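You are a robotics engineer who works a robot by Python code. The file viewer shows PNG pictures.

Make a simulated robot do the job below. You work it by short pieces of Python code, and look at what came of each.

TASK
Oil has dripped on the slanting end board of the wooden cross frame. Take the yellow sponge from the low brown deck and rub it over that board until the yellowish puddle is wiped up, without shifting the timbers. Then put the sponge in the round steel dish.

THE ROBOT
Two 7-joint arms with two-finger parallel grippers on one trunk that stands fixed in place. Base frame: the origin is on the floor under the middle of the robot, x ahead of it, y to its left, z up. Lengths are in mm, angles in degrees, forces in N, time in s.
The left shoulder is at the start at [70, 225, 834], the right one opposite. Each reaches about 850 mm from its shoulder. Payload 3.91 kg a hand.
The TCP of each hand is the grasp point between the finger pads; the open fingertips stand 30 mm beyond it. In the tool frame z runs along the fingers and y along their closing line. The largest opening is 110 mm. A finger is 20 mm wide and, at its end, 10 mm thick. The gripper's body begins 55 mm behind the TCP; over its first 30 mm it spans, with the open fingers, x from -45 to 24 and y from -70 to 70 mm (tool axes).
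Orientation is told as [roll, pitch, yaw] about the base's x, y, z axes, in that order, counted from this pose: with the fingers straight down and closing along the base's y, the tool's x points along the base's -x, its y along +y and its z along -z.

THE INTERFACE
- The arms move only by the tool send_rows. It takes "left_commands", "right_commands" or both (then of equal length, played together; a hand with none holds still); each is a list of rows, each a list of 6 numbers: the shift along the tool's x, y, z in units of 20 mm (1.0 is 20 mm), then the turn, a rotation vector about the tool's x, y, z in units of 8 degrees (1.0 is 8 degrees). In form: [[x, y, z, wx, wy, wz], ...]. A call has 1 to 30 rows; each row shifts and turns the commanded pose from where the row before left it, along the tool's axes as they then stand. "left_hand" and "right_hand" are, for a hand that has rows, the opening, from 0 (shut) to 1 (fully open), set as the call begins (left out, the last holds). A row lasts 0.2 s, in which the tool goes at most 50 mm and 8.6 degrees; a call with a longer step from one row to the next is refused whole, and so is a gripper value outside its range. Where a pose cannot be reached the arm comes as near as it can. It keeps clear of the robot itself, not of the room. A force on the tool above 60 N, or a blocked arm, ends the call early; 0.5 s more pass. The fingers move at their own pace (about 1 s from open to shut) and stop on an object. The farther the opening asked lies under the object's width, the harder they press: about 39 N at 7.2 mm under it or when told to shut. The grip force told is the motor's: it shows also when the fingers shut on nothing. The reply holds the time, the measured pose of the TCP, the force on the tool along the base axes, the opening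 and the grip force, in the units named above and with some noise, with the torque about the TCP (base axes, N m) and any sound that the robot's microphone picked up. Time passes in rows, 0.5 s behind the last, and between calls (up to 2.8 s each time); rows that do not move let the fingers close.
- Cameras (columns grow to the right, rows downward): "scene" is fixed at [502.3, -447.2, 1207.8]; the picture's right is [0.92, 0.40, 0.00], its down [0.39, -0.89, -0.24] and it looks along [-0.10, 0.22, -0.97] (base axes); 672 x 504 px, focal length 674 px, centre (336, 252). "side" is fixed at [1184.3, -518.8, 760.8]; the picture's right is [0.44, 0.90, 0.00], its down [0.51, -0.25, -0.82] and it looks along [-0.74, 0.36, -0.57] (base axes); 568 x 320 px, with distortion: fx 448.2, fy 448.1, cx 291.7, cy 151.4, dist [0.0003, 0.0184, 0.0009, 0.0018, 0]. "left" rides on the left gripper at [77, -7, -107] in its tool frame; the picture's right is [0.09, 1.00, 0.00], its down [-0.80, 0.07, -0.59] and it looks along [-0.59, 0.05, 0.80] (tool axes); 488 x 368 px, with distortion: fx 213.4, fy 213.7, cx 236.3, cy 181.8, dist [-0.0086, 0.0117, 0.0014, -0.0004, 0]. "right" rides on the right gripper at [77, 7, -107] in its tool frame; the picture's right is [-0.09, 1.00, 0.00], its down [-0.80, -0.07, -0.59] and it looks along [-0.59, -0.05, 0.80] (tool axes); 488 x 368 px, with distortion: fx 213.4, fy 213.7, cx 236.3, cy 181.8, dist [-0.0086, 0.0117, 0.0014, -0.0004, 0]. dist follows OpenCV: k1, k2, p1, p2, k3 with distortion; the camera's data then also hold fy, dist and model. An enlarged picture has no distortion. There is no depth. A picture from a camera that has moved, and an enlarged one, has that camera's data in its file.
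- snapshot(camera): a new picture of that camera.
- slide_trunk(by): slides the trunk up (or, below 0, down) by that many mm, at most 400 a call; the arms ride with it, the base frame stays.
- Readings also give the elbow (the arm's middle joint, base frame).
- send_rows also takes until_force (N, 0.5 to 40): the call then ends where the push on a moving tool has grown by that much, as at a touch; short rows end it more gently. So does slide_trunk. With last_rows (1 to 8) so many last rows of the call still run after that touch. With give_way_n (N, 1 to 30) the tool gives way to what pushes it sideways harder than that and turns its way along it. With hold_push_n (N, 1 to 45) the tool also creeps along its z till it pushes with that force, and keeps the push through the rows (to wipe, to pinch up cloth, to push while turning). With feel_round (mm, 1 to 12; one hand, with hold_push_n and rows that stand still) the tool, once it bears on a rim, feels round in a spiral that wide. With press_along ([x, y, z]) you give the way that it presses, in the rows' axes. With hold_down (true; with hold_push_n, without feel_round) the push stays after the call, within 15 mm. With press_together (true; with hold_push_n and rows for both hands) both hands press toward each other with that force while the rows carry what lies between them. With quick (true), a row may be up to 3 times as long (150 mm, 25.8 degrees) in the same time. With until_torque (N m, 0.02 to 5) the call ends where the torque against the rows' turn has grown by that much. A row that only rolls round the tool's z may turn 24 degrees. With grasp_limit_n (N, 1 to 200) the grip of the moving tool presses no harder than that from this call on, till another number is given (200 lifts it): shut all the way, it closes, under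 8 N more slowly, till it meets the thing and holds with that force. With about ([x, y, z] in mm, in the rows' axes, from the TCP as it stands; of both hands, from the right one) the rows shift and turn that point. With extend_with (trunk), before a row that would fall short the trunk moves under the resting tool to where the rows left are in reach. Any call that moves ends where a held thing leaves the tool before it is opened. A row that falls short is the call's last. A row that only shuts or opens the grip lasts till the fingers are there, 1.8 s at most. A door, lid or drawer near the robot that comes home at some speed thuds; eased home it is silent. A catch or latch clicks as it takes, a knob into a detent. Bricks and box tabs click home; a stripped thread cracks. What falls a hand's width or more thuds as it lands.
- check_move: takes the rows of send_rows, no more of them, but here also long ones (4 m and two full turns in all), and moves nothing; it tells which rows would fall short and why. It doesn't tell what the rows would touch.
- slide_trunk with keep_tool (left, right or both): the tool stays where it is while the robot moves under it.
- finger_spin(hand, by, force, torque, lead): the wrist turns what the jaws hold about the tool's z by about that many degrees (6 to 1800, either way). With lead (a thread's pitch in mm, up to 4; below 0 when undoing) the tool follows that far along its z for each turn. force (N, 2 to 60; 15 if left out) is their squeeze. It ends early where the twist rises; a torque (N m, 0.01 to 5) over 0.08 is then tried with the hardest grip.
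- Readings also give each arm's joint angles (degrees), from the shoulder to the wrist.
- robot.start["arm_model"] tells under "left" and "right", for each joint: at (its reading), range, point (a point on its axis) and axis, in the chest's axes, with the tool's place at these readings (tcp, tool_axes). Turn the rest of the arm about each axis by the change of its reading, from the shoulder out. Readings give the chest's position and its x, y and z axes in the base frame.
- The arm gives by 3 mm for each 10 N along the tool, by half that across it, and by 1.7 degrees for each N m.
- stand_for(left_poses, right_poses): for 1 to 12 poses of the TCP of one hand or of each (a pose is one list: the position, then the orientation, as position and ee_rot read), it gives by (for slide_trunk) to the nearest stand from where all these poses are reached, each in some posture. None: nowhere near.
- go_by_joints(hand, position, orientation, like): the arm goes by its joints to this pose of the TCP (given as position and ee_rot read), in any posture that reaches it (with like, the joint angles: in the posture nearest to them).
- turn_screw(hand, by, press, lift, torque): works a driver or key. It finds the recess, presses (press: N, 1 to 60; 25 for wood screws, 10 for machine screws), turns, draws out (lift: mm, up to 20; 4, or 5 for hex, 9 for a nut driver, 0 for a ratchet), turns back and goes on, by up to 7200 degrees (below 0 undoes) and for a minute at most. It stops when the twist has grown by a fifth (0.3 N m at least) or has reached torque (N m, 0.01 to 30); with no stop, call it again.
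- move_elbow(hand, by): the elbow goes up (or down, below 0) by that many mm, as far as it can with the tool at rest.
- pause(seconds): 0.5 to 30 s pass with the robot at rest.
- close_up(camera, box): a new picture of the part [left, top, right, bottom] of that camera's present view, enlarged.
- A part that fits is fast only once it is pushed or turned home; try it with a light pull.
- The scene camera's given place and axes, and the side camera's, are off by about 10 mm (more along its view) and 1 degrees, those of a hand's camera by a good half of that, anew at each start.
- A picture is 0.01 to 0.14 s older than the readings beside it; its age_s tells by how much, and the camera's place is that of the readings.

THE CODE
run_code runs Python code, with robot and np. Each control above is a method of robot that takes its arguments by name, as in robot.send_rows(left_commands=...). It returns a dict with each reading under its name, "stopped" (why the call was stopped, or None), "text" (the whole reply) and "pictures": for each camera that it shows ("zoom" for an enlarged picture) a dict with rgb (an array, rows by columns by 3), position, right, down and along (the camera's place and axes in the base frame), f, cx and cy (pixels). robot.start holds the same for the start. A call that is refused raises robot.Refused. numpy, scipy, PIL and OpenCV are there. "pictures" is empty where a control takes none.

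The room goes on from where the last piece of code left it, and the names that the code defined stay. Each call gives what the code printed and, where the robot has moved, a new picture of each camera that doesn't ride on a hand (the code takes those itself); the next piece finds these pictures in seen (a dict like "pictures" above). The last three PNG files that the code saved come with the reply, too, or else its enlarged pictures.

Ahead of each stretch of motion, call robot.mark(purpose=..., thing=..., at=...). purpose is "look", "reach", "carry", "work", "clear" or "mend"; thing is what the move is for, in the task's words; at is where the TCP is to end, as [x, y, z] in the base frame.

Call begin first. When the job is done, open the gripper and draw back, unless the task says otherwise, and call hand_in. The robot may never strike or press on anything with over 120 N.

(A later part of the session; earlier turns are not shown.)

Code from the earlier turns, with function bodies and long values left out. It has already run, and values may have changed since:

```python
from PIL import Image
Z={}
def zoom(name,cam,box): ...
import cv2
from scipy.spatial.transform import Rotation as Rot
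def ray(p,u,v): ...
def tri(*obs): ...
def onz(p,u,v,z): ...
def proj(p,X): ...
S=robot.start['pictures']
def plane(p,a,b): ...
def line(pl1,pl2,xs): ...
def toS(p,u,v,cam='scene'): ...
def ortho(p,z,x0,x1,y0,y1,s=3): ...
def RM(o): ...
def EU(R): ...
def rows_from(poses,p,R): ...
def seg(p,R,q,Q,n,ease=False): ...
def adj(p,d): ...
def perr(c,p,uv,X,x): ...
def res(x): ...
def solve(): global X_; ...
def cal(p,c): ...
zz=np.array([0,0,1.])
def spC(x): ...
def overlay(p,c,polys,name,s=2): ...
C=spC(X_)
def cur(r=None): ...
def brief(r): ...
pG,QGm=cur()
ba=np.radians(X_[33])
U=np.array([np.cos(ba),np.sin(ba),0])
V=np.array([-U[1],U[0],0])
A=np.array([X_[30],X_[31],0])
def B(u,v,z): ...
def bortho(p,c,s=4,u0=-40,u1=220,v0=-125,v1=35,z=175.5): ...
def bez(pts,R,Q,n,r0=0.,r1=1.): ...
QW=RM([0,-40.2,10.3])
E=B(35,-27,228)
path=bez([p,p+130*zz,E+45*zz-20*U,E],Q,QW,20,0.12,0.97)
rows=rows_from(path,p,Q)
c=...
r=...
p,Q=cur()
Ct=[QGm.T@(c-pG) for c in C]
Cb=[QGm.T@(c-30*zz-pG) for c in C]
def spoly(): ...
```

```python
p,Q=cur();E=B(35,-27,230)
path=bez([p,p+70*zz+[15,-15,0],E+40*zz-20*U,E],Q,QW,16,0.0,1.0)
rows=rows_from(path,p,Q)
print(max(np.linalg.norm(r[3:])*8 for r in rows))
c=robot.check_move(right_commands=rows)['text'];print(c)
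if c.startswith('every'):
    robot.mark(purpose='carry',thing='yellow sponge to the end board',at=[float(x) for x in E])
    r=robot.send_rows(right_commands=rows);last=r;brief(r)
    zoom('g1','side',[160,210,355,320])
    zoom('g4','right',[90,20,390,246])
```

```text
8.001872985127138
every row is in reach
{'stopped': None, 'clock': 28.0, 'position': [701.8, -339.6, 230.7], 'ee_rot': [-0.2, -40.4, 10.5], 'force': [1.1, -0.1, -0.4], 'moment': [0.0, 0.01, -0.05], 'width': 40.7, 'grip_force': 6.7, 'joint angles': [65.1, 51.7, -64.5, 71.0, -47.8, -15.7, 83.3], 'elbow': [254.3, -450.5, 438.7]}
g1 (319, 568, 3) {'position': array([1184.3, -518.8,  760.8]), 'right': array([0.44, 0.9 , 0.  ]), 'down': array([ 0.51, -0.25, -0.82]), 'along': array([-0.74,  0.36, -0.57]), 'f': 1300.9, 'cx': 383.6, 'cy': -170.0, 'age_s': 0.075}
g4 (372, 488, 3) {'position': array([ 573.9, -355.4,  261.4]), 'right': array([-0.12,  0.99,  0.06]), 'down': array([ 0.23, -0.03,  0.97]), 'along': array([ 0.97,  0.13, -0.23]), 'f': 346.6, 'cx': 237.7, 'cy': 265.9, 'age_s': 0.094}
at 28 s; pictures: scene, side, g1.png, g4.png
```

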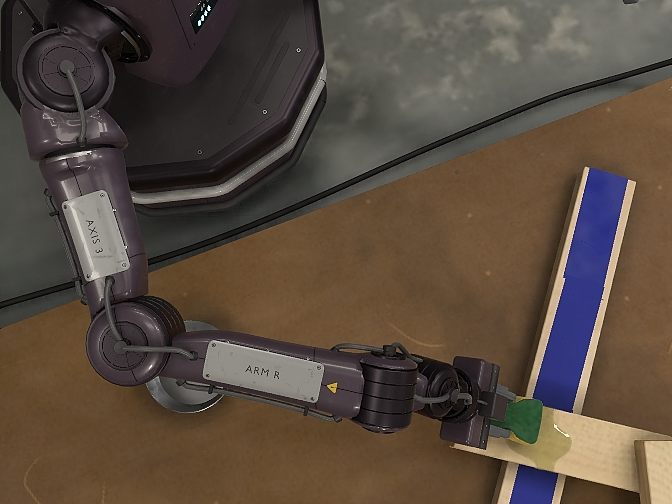

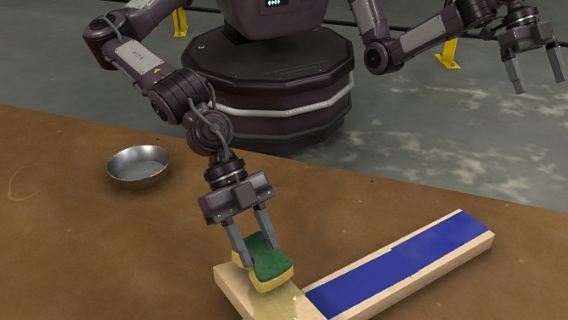

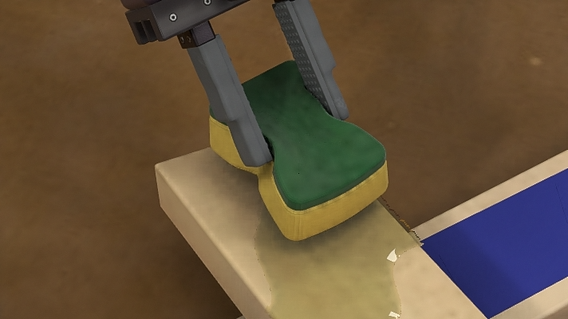

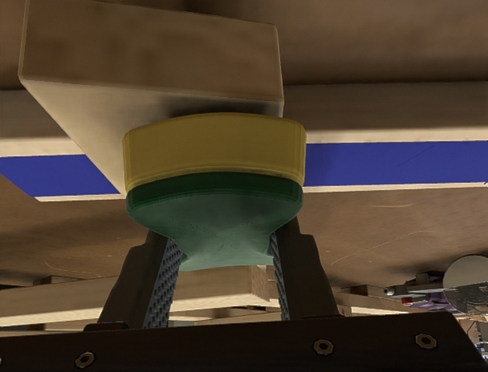

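```python
t1=tri((cal(Z['g4'],'right'),284,115),(cal(Z['a'],'scene'),234,66));t2=tri((cal(Z['g4'],'right'),20,78),(cal(Z['a'],'scene'),81,405))
print(t1,t2)
if abs(t1[0][2]-176)<3 and abs(t2[0][2]-176)<3:
    p,Q=cur();E=B(35,-27,212.5)
    robot.mark(purpose='work',thing='oil puddle on the end board',at=[float(x) for x in E])
    r=robot.send_rows(right_commands=rows_from(seg(p,Q,E,QW,6,True),p,Q)+[[0]*6]*2,until_force=6);last=r;brief(r)
    zoom('g1','side',[160,210,355,320])
    zoom('g4','right',[90,20,390,246])
```

```text
(array([ 676.4, -317.2,  182.3]), [0.1, 0.1]) (array([ 672.4, -406.7,  174.5]), [0.7, 0.7])
at 28 s; pictures: none, as the robot has not moved
```

```python
bp=[A+175.5*zz,A+260*U+175.5*zz,A+260*U-88.2*V+175.5*zz,A-21.9*U-88.2*V+175.5*zz]
overlay(Z['g4'],'right',[bp,[b-38*zz for b in bp]],'ov.png')
```

```text
at 28 s; pictures: ov.png
```

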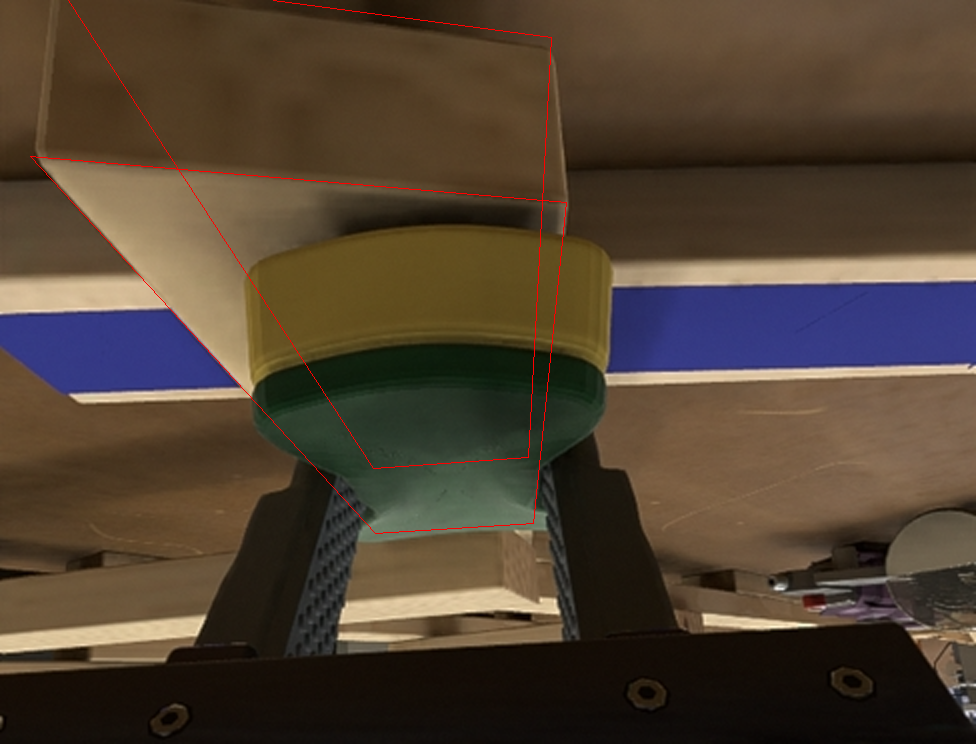

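```python
p,Q=cur();E=B(35,-25,212.)
robot.mark(purpose='work',thing='oil puddle on the end board',at=[float(x) for x in E])
r=robot.send_rows(right_commands=rows_from(seg(p,Q,E,QW,6,True),p,Q)+[[0]*6]*2,until_force=7);last=r;brief(r)
zoom('g1','side',[160,210,355,320])
zoom('g4','right',[90,20,390,246])
```

```text
{'stopped': None, 'clock': 29.8, 'position': [702.0, -337.3, 215.0], 'ee_rot': [0.3, -40.5, 10.2], 'force': [-0.1, -0.2, 5.1], 'moment': [0.01, -0.03, -0.01], 'width': 41.3, 'grip_force': 6.7, 'joint angles': [63.5, 51.0, -64.8, 69.9, -45.8, -15.3, 82.3], 'elbow': [256.7, -450.2, 431.1]}
g1 (319, 568, 3) {'position': array([1184.3, -518.8,  760.8]), 'right': array([0.44, 0.9 , 0.  ]), 'down': array([ 0.51, -0.25, -0.82]), 'along': array([-0.74,  0.36, -0.57]), 'f': 1300.9, 'cx': 383.6, 'cy': -170.0, 'age_s': 0.063}
g4 (372, 488, 3) {'position': array([ 574.2, -355.4,  245.7]), 'right': array([-0.12,  0.99,  0.06]), 'down': array([ 0.23, -0.03,  0.97]), 'along': array([ 0.97,  0.13, -0.23]), 'f': 346.6, 'cx': 237.7, 'cy': 265.9, 'age_s': 0.082}
at 30 s; pictures: scene, side, g1.png, g4.png
```

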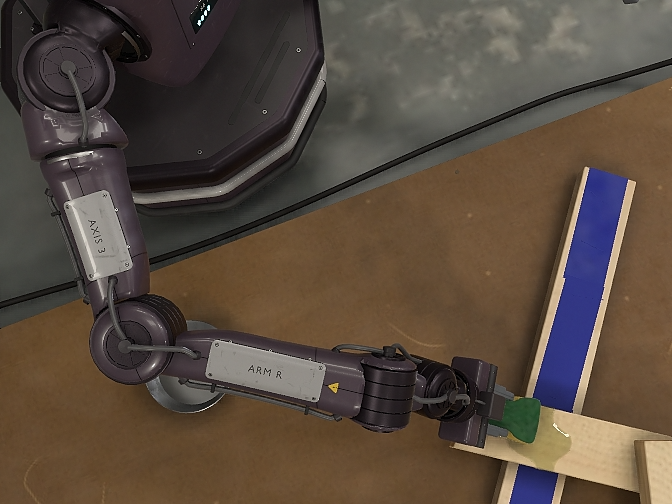

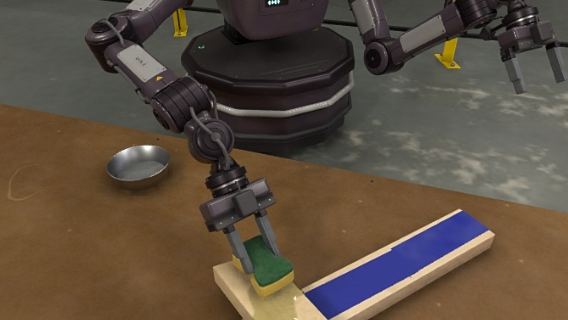

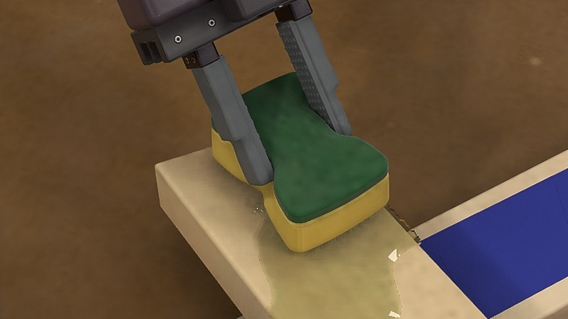

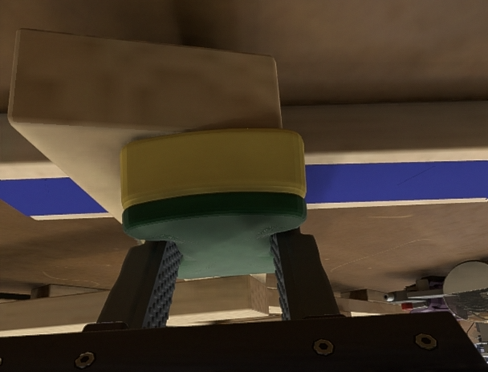

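```python
cmd=[35.,-25.,212.]
def wipe(pts,step=8,check=True,**kw):
    global cmd,last
    P_=np.array([cmd]+[list(x)+([cmd[2]] if len(x)==2 else []) for x in pts],float)
    s=np.r_[0,np.cumsum(np.linalg.norm(np.diff(P_,axis=0),axis=1))];n=int(np.ceil(s[-1]/step))
    assert n<=30,n
    W=np.array([np.interp(np.linspace(0,s[-1],n+1)[1:],s,P_[:,k]) for k in range(3)]).T
    rows=rows_from([(B(*w),QW) for w in W],B(*cmd),QW)
    if check:
        c=robot.check_move(right_commands=rows)['text']
        if not c.startswith('every'): print(c);return None
    robot.mark(purpose='work',thing='oil puddle on the end board',at=[float(x) for x in B(*W[-1])])
    r=robot.send_rows(right_commands=rows,**kw);last=r;brief(r);cmd=list(W[-1]);return r
def look():
    for n,c,b in (('w1','scene',[432,324,672,504]),('w2','side',[190,220,368,320]),('w3','right',[60,0,420,270])):
        Z[n]=robot.close_up(camera=c,box=b)['pictures']['zoom']
    Image.fromarray(bortho(Z['w1'],'scene')).save('w1.png')
    for n in ('w2','w3'): Image.fromarray(cv2.resize(Z[n]['rgb'],None,fx=1.7,fy=1.7,interpolation=cv2.INTER_CUBIC)).save(n+'.png')
wipe([(128,-25)]);look()
```

```text
{'stopped': None, 'clock': 32.6, 'position': [792.1, -323.2, 213.2], 'ee_rot': [0.4, -40.0, 10.2], 'force': [-3.4, -0.9, 4.7], 'moment': [-0.01, 0.05, 0.0], 'width': 41.3, 'grip_force': 7.0, 'joint angles': [74.9, 26.7, -68.2, 28.3, -45.3, -6.7, 68.4], 'elbow': [338.9, -343.3, 446.1]}
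at 33 s; pictures: scene, side, w1.png, w2.png, w3.png
```

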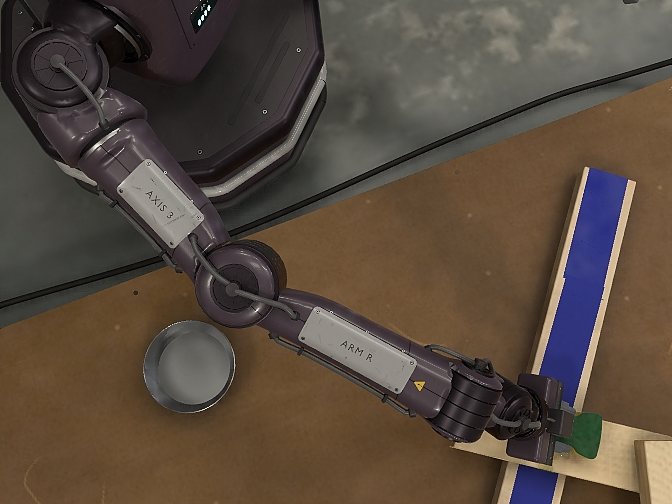

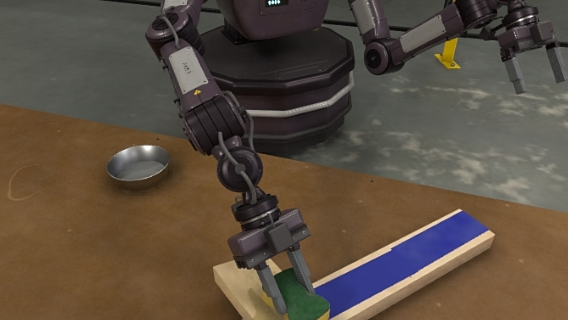

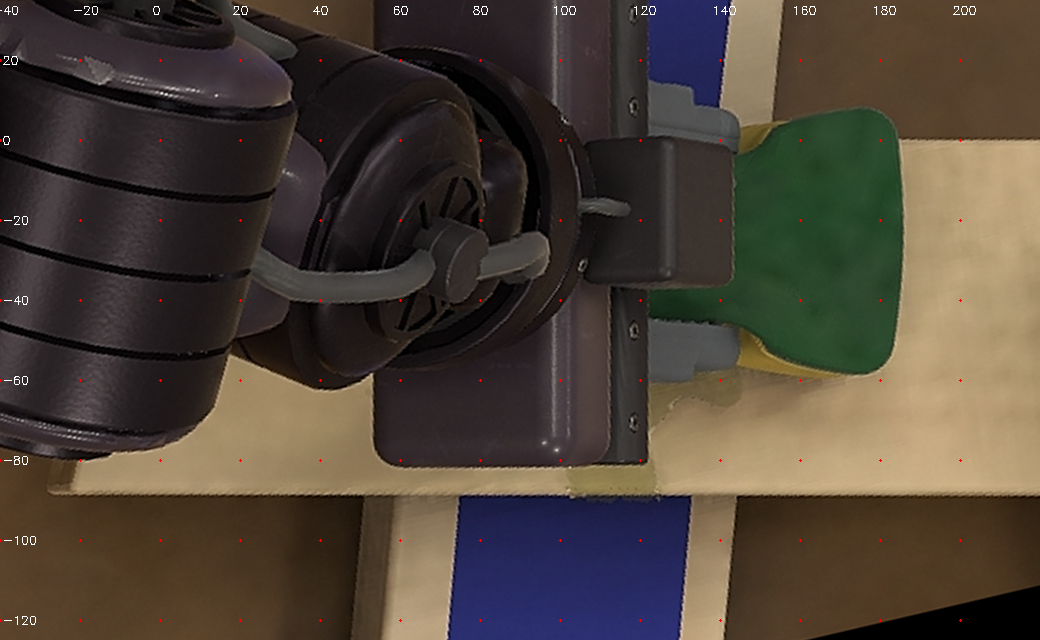

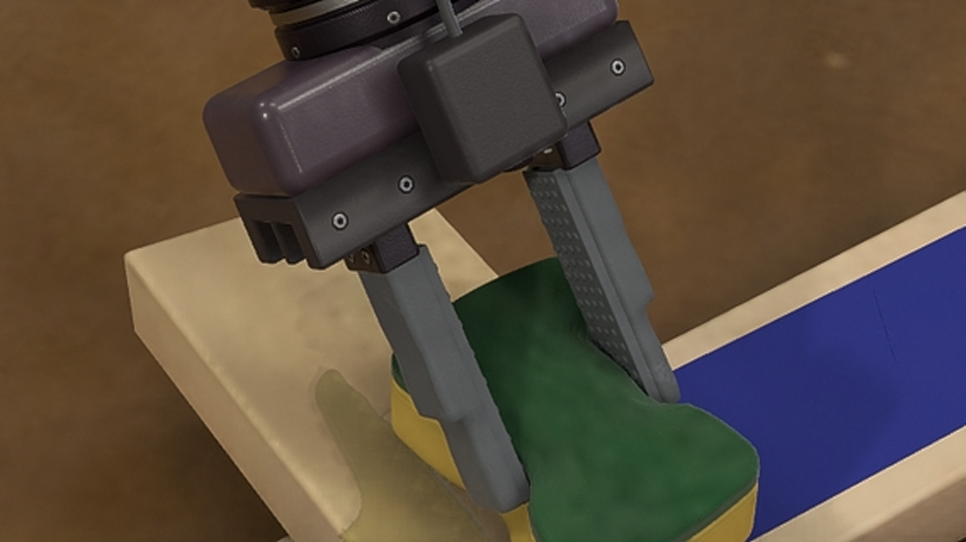

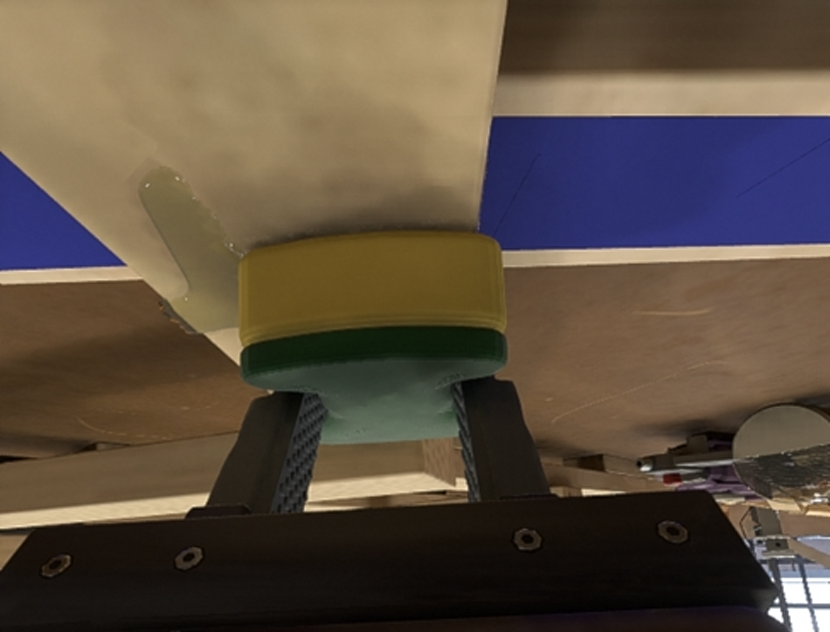

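```python
wipe([(132,-35),(132,-52),(127,-63),(116,-67),(40,-66),(22,-60)],step=7);look()
```

```text
{'stopped': None, 'clock': 37.1, 'position': [695.5, -376.4, 215.8], 'ee_rot': [0.5, -40.3, 9.9], 'force': [3.1, 0.1, 4.4], 'moment': [0.0, -0.16, -0.01], 'width': 41.3, 'grip_force': 6.4, 'joint angles': [65.4, 54.7, -68.4, 68.8, -44.6, -10.5, 82.0], 'elbow': [243.9, -457.5, 440.3]}
at 37 s; pictures: scene, side, w1.png, w2.png, w3.png
```

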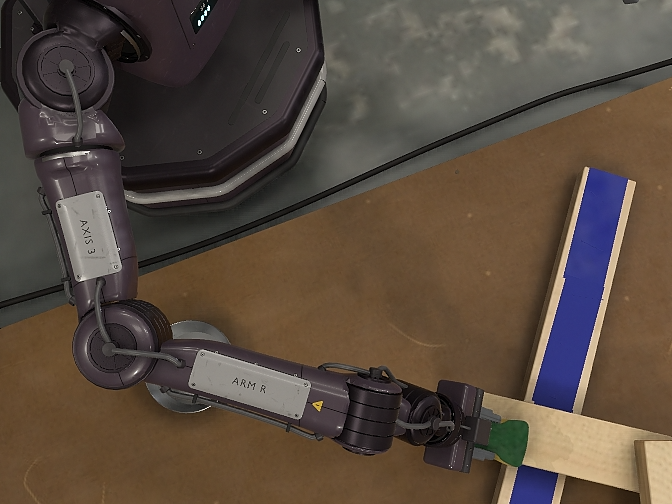

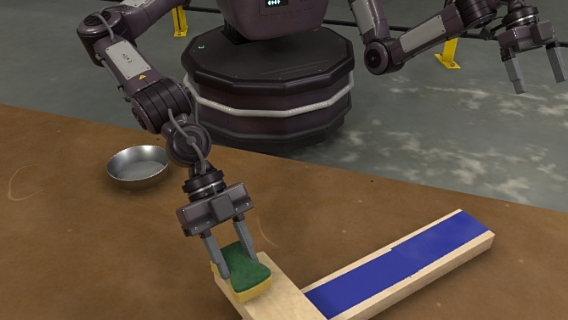

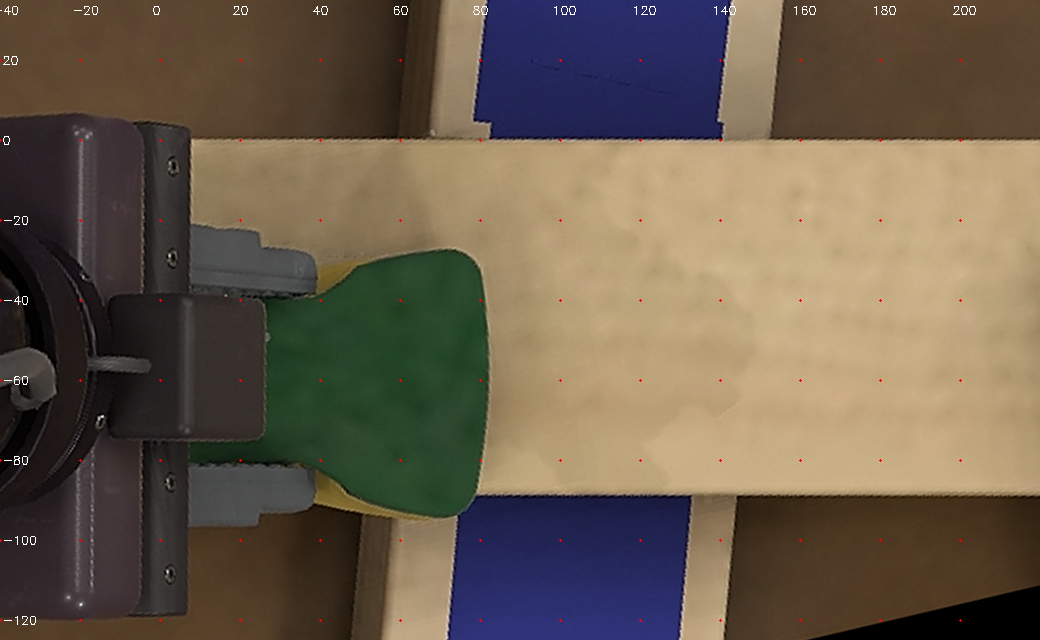

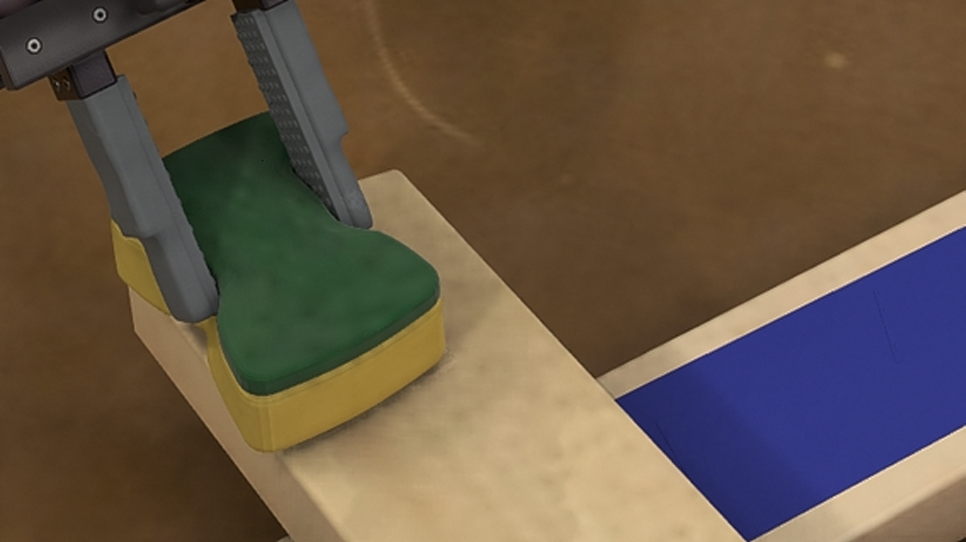

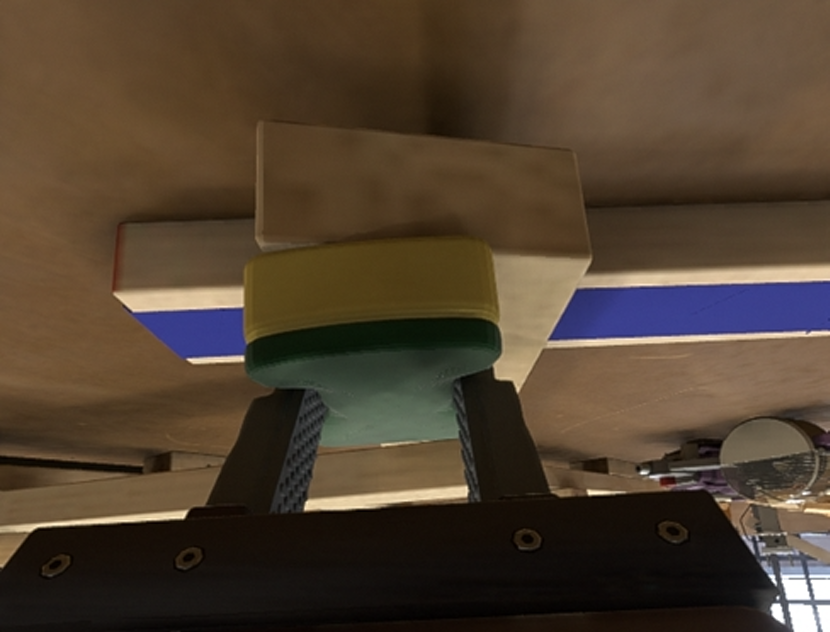

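```python
z=zoom('f1','scene',[490,390,602,474])
im=bortho(z,'scene').astype(float)
def enh(im):
    m=np.median(im[200:450,780:860].reshape(-1,3),axis=0);return np.clip((im/m-0.93)*600+128,0,255).astype('u1')
Image.fromarray(enh(im)).save('f1e.png')
zoom('f2','scene',[505,385,545,415])
```

```text
f1 (504, 672, 3) {'position': array([ 502.3, -447.2, 1207.8]), 'right': array([0.92, 0.4 , 0.  ]), 'down': array([ 0.39, -0.89, -0.24]), 'along': array([-0.1 ,  0.22, -0.97]), 'f': 4046.5, 'cx': -924.0, 'cy': -828.0, 'age_s': 0.077}
f2 (504, 672, 3) {'position': array([ 502.3, -447.2, 1207.8]), 'right': array([0.92, 0.4 , 0.  ]), 'down': array([ 0.39, -0.89, -0.24]), 'along': array([-0.1 ,  0.22, -0.97]), 'f': 10790.7, 'cx': -2688.0, 'cy': -2116.0, 'age_s': 0.077}
at 37 s; pictures: f1.png, f1e.png, f2.png
```

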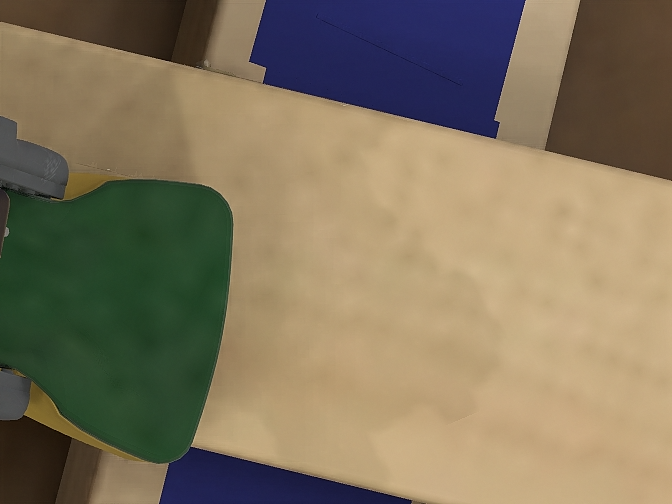

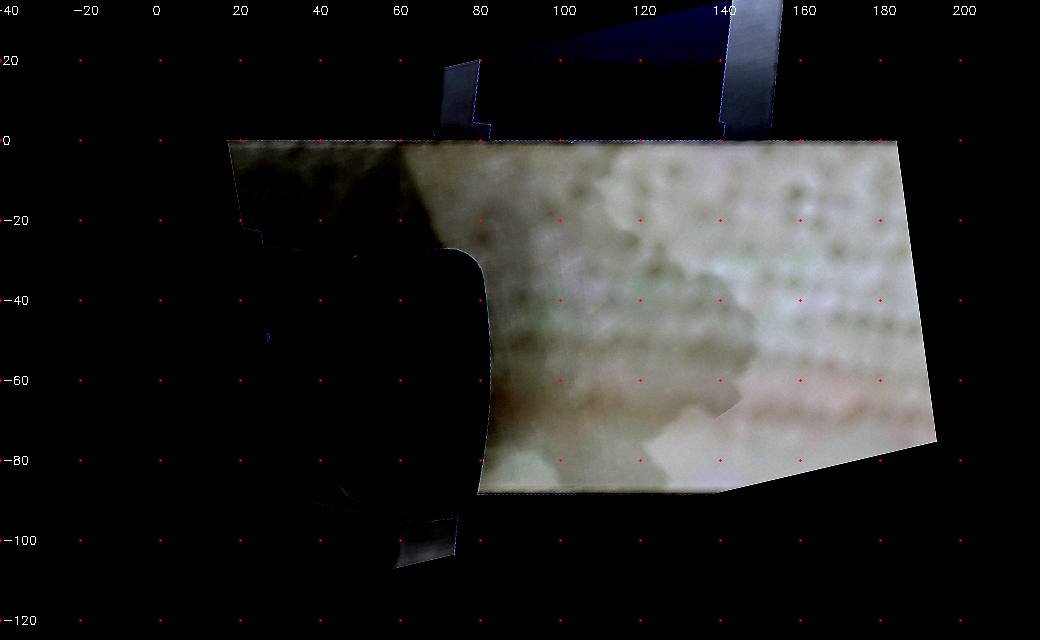

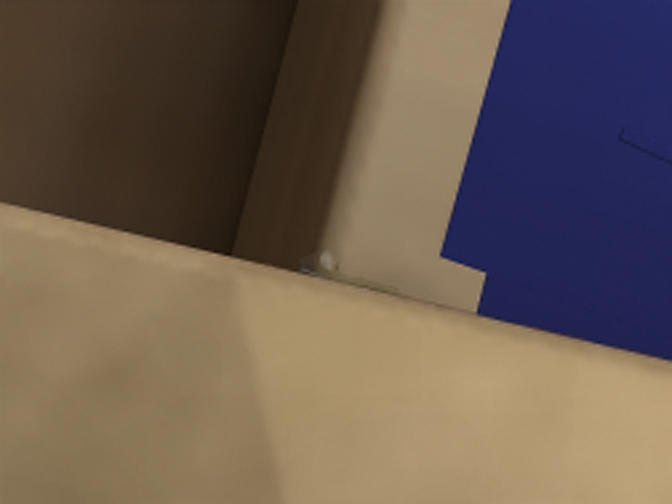

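```python
wipe([(20,-45),(24,-28),(38,-17),(110,-17),(130,-24),(137,-36),(135,-52)],step=7)
if not last['stopped']: wipe([(128,-60),(115,-63),(45,-60),(22,-50)],step=7)
look()
z=zoom('f1','scene',[490,390,602,474])
Image.fromarray(enh(bortho(z,'scene').astype(float))).save('f1e.png')
Image.fromarray(cv2.resize(Z['w2']['rgb'],None,fx=1.7,fy=1.7,interpolation=cv2.INTER_CUBIC)).save('w2b.png')
```

```text
{'stopped': None, 'clock': 42.4, 'position': [805.4, -345.5, 213.4], 'ee_rot': [0.7, -40.4, 9.8], 'force': [0.0, 2.8, 5.4], 'moment': [0.09, -0.03, 0.0], 'width': 41.3, 'grip_force': 7.2, 'joint angles': [81.3, 16.6, -104.1, 9.1, -36.6, 21.4, 88.7], 'elbow': [361.6, -292.5, 464.1]}
{'stopped': None, 'clock': 46.3, 'position': [693.1, -366.4, 213.7], 'ee_rot': [0.6, -40.5, 9.7], 'force': [2.5, -0.2, 5.9], 'moment': [0.0, -0.1, -0.01], 'width': 41.3, 'grip_force': 7.3, 'joint angles': [65.1, 54.8, -68.5, 70.5, -44.2, -11.4, 83.2], 'elbow': [244.7, -459.2, 440.2]}
f1 (504, 672, 3) {'position': array([ 502.3, -447.2, 1207.8]), 'right': array([0.92, 0.4 , 0.  ]), 'down': array([ 0.39, -0.89, -0.24]), 'along': array([-0.1 ,  0.22, -0.97]), 'f': 4046.5, 'cx': -924.0, 'cy': -828.0, 'age_s': 0.087}
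at 46 s; pictures: scene, side, f1.png, f1e.png, w2b.png
```

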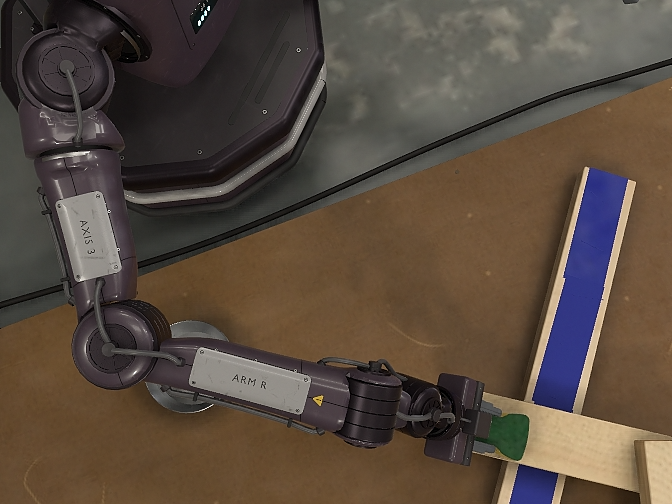

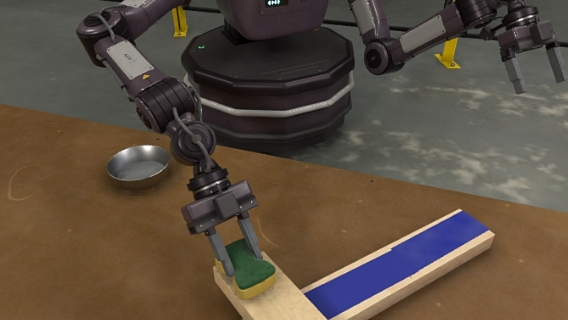

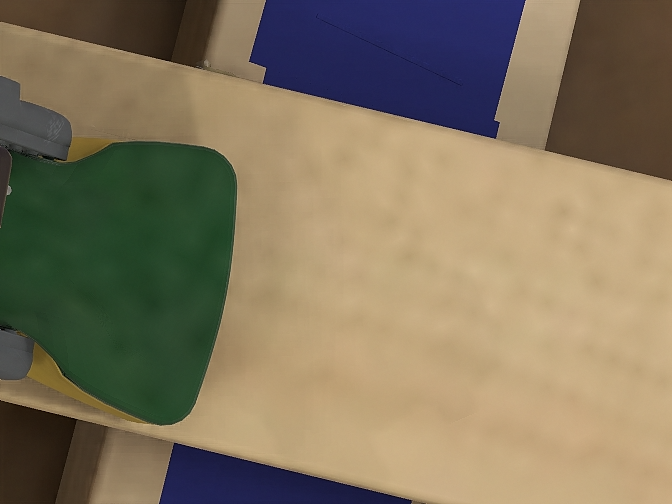

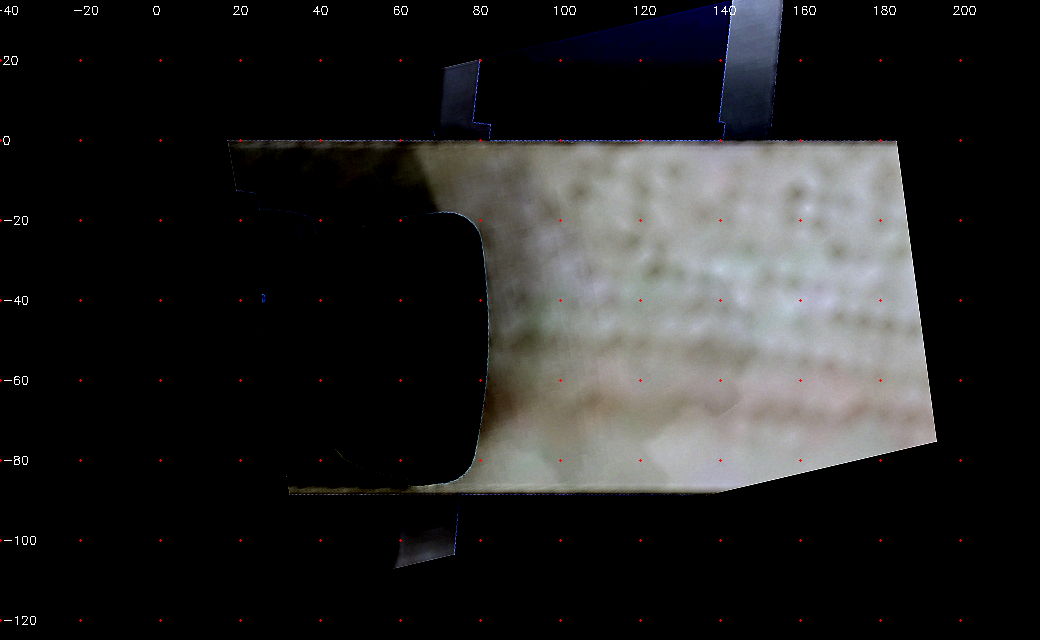

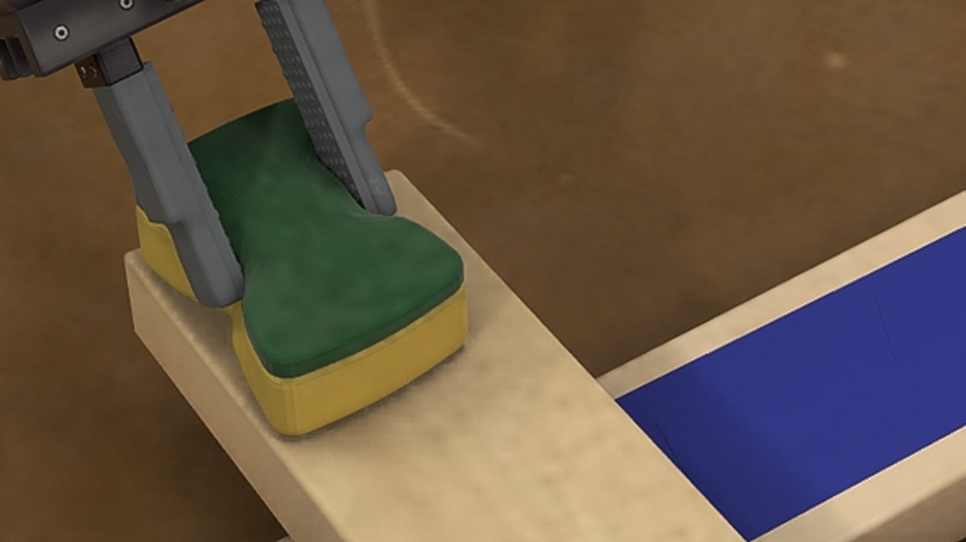

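```python
DC=np.array([256.5,-456.4,0]);p=B(*cmd)
plans={}
for yaw in (10.3,-15,30,50):
    QD=RM([0,-40.2,yaw]);f=np.array([np.cos(np.radians(yaw)),np.sin(np.radians(yaw)),0])
    E=DC-17*f+200*zz
    path=bez([p,p+90*zz,E+90*zz,E],QW,QD,20,0.1,0.9)
    plans[yaw]=(path,E,QD)
    print(yaw,robot.check_move(right_commands=rows_from(path+seg(E,QD,E-58*zz,QD,3),p,QW))['text'])
print(np.array([x[0] for x in plans[10.3][0]]).round())
```

```text
10.3 every row is in reach
-15 every row is in reach
30 every row is in reach
50 every row is in reach
[[ 692. -365.  214.]
 [ 691. -365.  219.]
 [ 688. -366.  227.]
 [ 679. -368.  237.]
 [ 663. -371.  247.]
 [ 638. -376.  256.]
 [ 605. -383.  264.]
 [ 564. -392.  270.]
 [ 517. -401.  273.]
 [ 466. -412.  274.]
 [ 416. -423.  271.]
 [ 369. -432.  265.]
 [ 327. -441.  257.]
 [ 294. -448.  247.]
 [ 269. -453.  236.]
 [ 253. -457.  226.]
 [ 245. -458.  216.]
 [ 241. -459.  207.]
 [ 240. -459.  202.]
 [ 240. -459.  200.]]
at 46 s; pictures: scene, side
```

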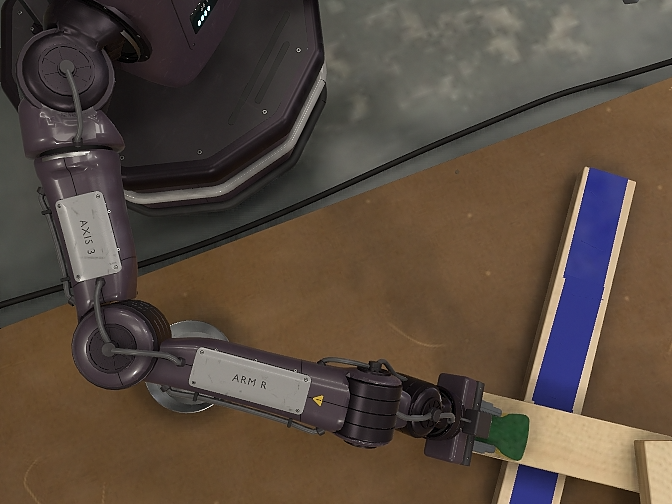

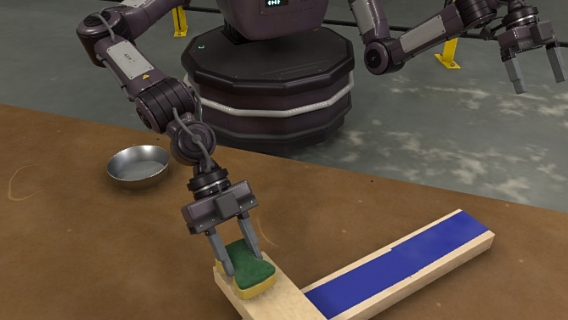

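```python
_,E,QD=plans[10.3]
path=bez([p,p+80*zz,E+80*zz,E],QW,QD,24)
robot.mark(purpose='carry',thing='yellow sponge to the round steel dish',at=[float(E[0]),float(E[1]),143.])
r=robot.send_rows(right_commands=rows_from(path,p,QW));last=r;brief(r)
zoom('e1','scene',[440,370,620,504])
zoom('e2','side',[60,105,220,195])
z=zoom('e3','right',[60,0,420,270])
circ=lambda r_,z_:[DC+[r_*np.cos(a),r_*np.sin(a),z_] for a in np.linspace(0,2*np.pi,60)]
overlay(z,'right',[circ(71.1,140.8),circ(57.9,102.2)]+spoly(),'e3.png')
```

```text
{'stopped': None, 'clock': 51.3, 'position': [238.3, -460.1, 200.8], 'ee_rot': [0.6, -39.9, 10.0], 'force': [-0.1, -0.2, -0.1], 'moment': [-0.02, -0.02, 0.01], 'width': 40.7, 'grip_force': 5.3, 'joint angles': [54.0, 137.5, -110.1, 132.0, -2.2, 10.1, 67.4], 'elbow': [-104.5, -440.8, 629.8]}
e1 (504, 672, 3) {'position': array([ 502.3, -447.2, 1207.8]), 'right': array([0.92, 0.4 , 0.  ]), 'down': array([ 0.39, -0.89, -0.24]), 'along': array([-0.1 ,  0.22, -0.97]), 'f': 2517.8, 'cx': -388.3, 'cy': -436.8, 'age_s': 0.068}
e2 (319, 568, 3) {'position': array([1184.3, -518.8,  760.8]), 'right': array([0.44, 0.9 , 0.  ]), 'down': array([ 0.51, -0.25, -0.82]), 'along': array([-0.74,  0.36, -0.57]), 'f': 1586.1, 'cx': 821.5, 'cy': 164.7, 'age_s': 0.082}
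e3 (372, 488, 3) {'position': array([ 111.5, -475.5,  233.9]), 'right': array([-0.11,  0.99,  0.06]), 'down': array([ 0.24, -0.04,  0.97]), 'along': array([ 0.96,  0.12, -0.24]), 'f': 289.3, 'cx': 238.7, 'cy': 249.8, 'age_s': 0.068}
at 51 s; pictures: scene, side, e1.png, e2.png, e3.png
```

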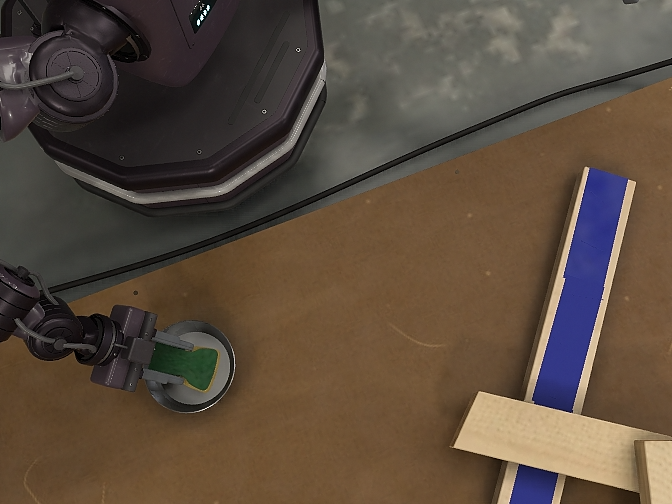

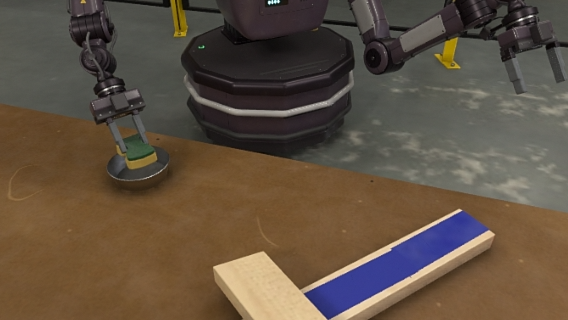

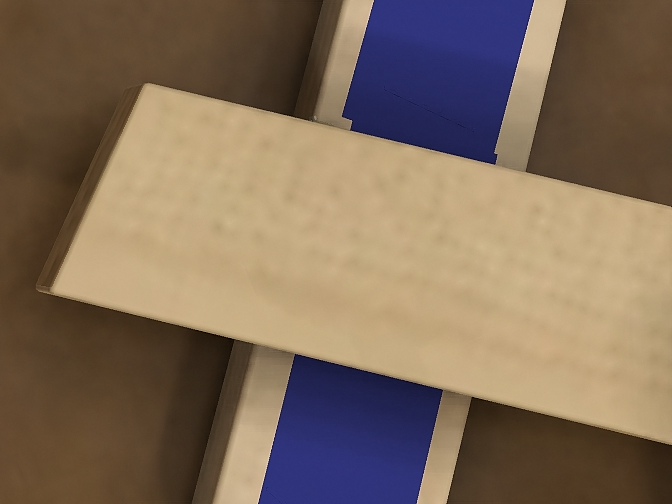

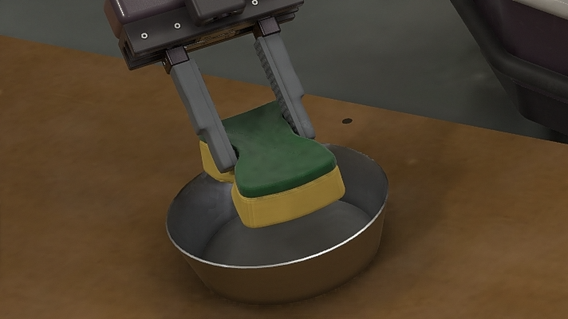

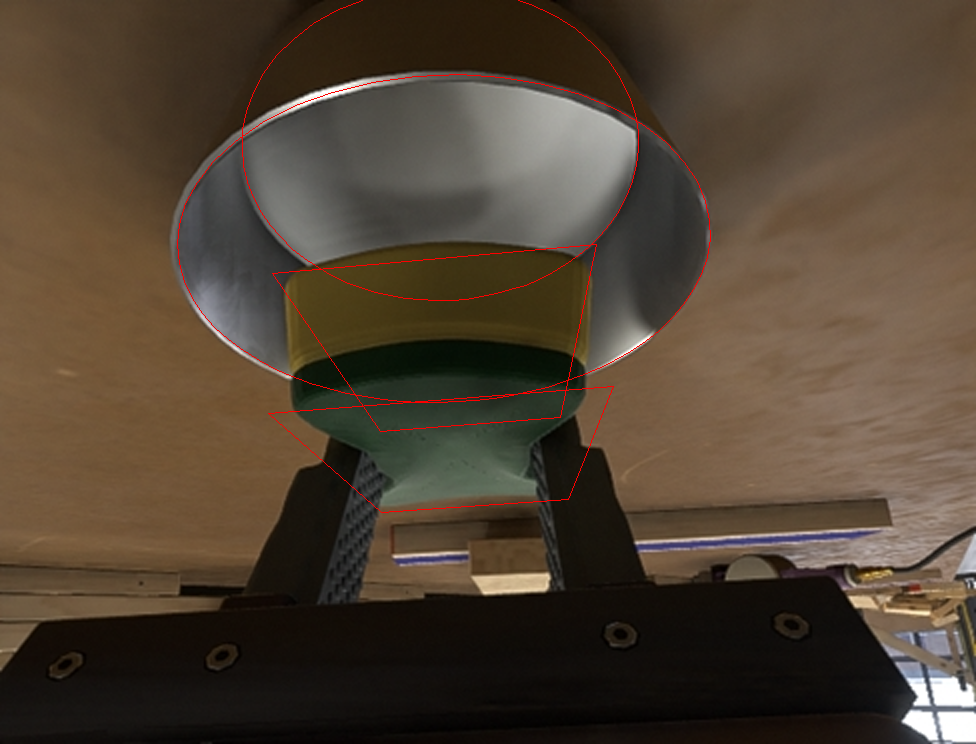

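```python
p,Q=cur();E2=np.array([240.3,-459.6,143.5])
rows=rows_from(seg(p,Q,E2,QD,8,True),p,Q)
c=robot.check_move(right_commands=rows)['text'];print(c)
if c.startswith('every'):
    r=robot.send_rows(right_commands=rows,until_force=5);last=r;brief(r)
    if r['right_position'][2]<147:
        robot.mark(purpose='clear',thing='yellow sponge in the round steel dish',at=[float(x) for x in E2])
        r=robot.send_rows(right_commands=[[0]*6],right_hand=0.72);last=r;brief(r)
zoom('e2','side',[60,105,220,195])
zoom('e1','scene',[110,305,270,425])
z=zoom('e3','right',[60,0,420,270])
```

```text
every row is in reach
{'stopped': None, 'clock': 54.3, 'position': [240.8, -460.0, 144.6], 'ee_rot': [-0.5, -40.4, 10.5], 'force': [0.0, 0.7, 3.7], 'moment': [0.03, -0.02, -0.03], 'width': 40.8, 'grip_force': 6.6, 'joint angles': [58.8, 127.2, -121.6, 125.4, 4.9, 5.8, 63.1], 'elbow': [-77.9, -472.6, 590.8]}
{'stopped': None, 'clock': 56.1, 'position': [241.4, -460.6, 145.0], 'ee_rot': [-0.3, -40.2, 10.6], 'force': [0.6, -0.1, -0.7], 'moment': [0.03, 0.03, 0.02], 'width': 78.8, 'grip_force': 0.1, 'joint angles': [58.7, 127.3, -121.2, 125.5, 4.5, 5.9, 63.4], 'elbow': [-79.1, -475.5, 590.7]}
e2 (319, 568, 3) {'position': array([1184.3, -518.8,  760.8]), 'right': array([0.44, 0.9 , 0.  ]), 'down': array([ 0.51, -0.25, -0.82]), 'along': array([-0.74,  0.36, -0.57]), 'f': 1586.1, 'cx': 821.5, 'cy': 164.7, 'age_s': 0.093}
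e1 (504, 672, 3) {'position': array([ 502.3, -447.2, 1207.8]), 'right': array([0.92, 0.4 , 0.  ]), 'down': array([ 0.39, -0.89, -0.24]), 'along': array([-0.1 ,  0.22, -0.97]), 'f': 2832.6, 'cx': 949.2, 'cy': -222.6, 'age_s': 0.079}
e3 (372, 488, 3) {'position': array([ 114.4, -474.7,  176. ]), 'right': array([-0.11,  0.99,  0.05]), 'down': array([ 0.24, -0.03,  0.97]), 'along': array([ 0.97,  0.12, -0.23]), 'f': 289.3, 'cx': 238.7, 'cy': 249.8, 'age_s': 0.079}
at 56 s; pictures: scene, side, e2.png, e1.png, e3.png
```

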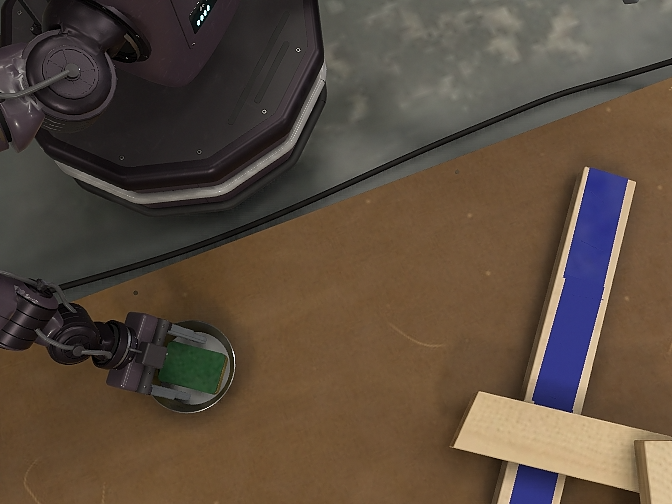

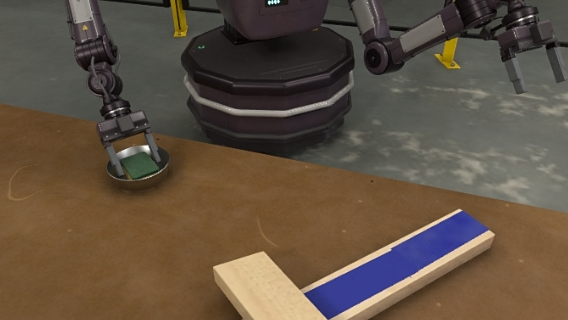

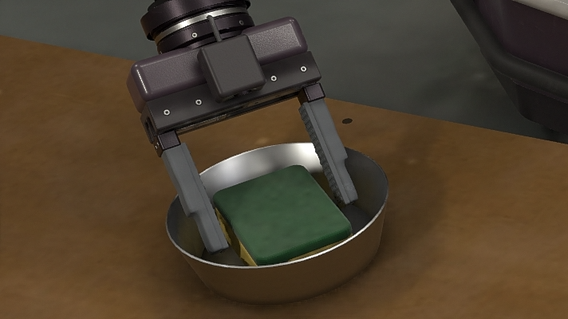

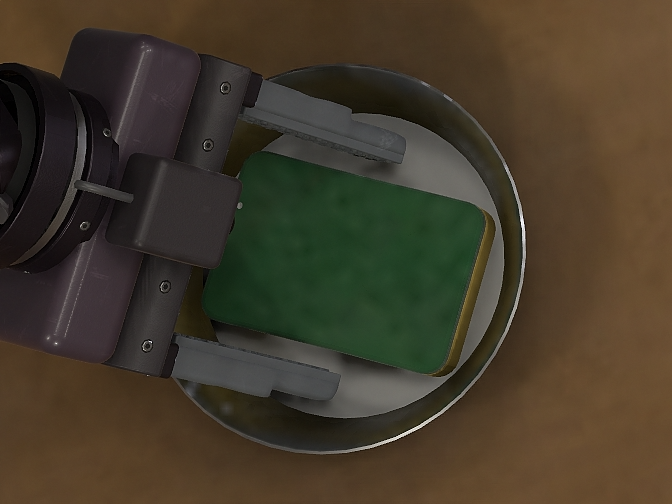

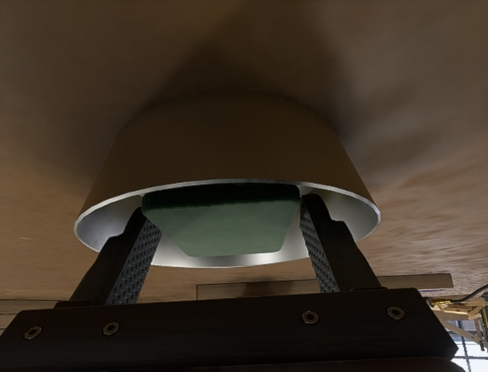

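```python
p,Q=cur();E3=p+[0,-10,135]
rows=rows_from(bez([p,p+90*zz,E3],Q,Q,8),p,Q)
c=robot.check_move(right_commands=rows)['text'];print(c)
if c.startswith('every'):
    robot.mark(purpose='clear',thing='yellow sponge in the round steel dish',at=[float(x) for x in E3])
    r=robot.send_rows(right_commands=rows);last=r;brief(r)
zoom('e2','side',[60,105,220,195])
z=zoom('e1','scene',[432,324,672,504])
n=robot.snapshot(camera='scene')['pictures']['scene']
Image.fromarray(np.clip(np.abs(n['rgb'].astype(int)-S['scene']['rgb'])*4,0,255).astype('u1')).save('diff.png')
```

```text
every row is in reach
{'stopped': None, 'clock': 59.2, 'position': [239.8, -470.7, 275.4], 'ee_rot': [-0.2, -40.1, 10.5], 'force': [0.0, -0.8, 0.0], 'moment': [0.0, 0.0, -0.01], 'width': 78.8, 'grip_force': 0.0, 'joint angles': [-11.1, 146.9, -88.9, 135.1, 51.9, 13.2, 91.8], 'elbow': [117.9, -408.3, 748.8]}
e2 (319, 568, 3) {'position': array([1184.3, -518.8,  760.8]), 'right': array([0.44, 0.9 , 0.  ]), 'down': array([ 0.51, -0.25, -0.82]), 'along': array([-0.74,  0.36, -0.57]), 'f': 1586.1, 'cx': 821.5, 'cy': 164.7, 'age_s': 0.085}
e1 (504, 672, 3) {'position': array([ 502.3, -447.2, 1207.8]), 'right': array([0.92, 0.4 , 0.  ]), 'down': array([ 0.39, -0.89, -0.24]), 'along': array([-0.1 ,  0.22, -0.97]), 'f': 1888.4, 'cx': -268.8, 'cy': -201.6, 'age_s': 0.071}
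at 59 s; pictures: scene, side, e2.png, e1.png, diff.png
```

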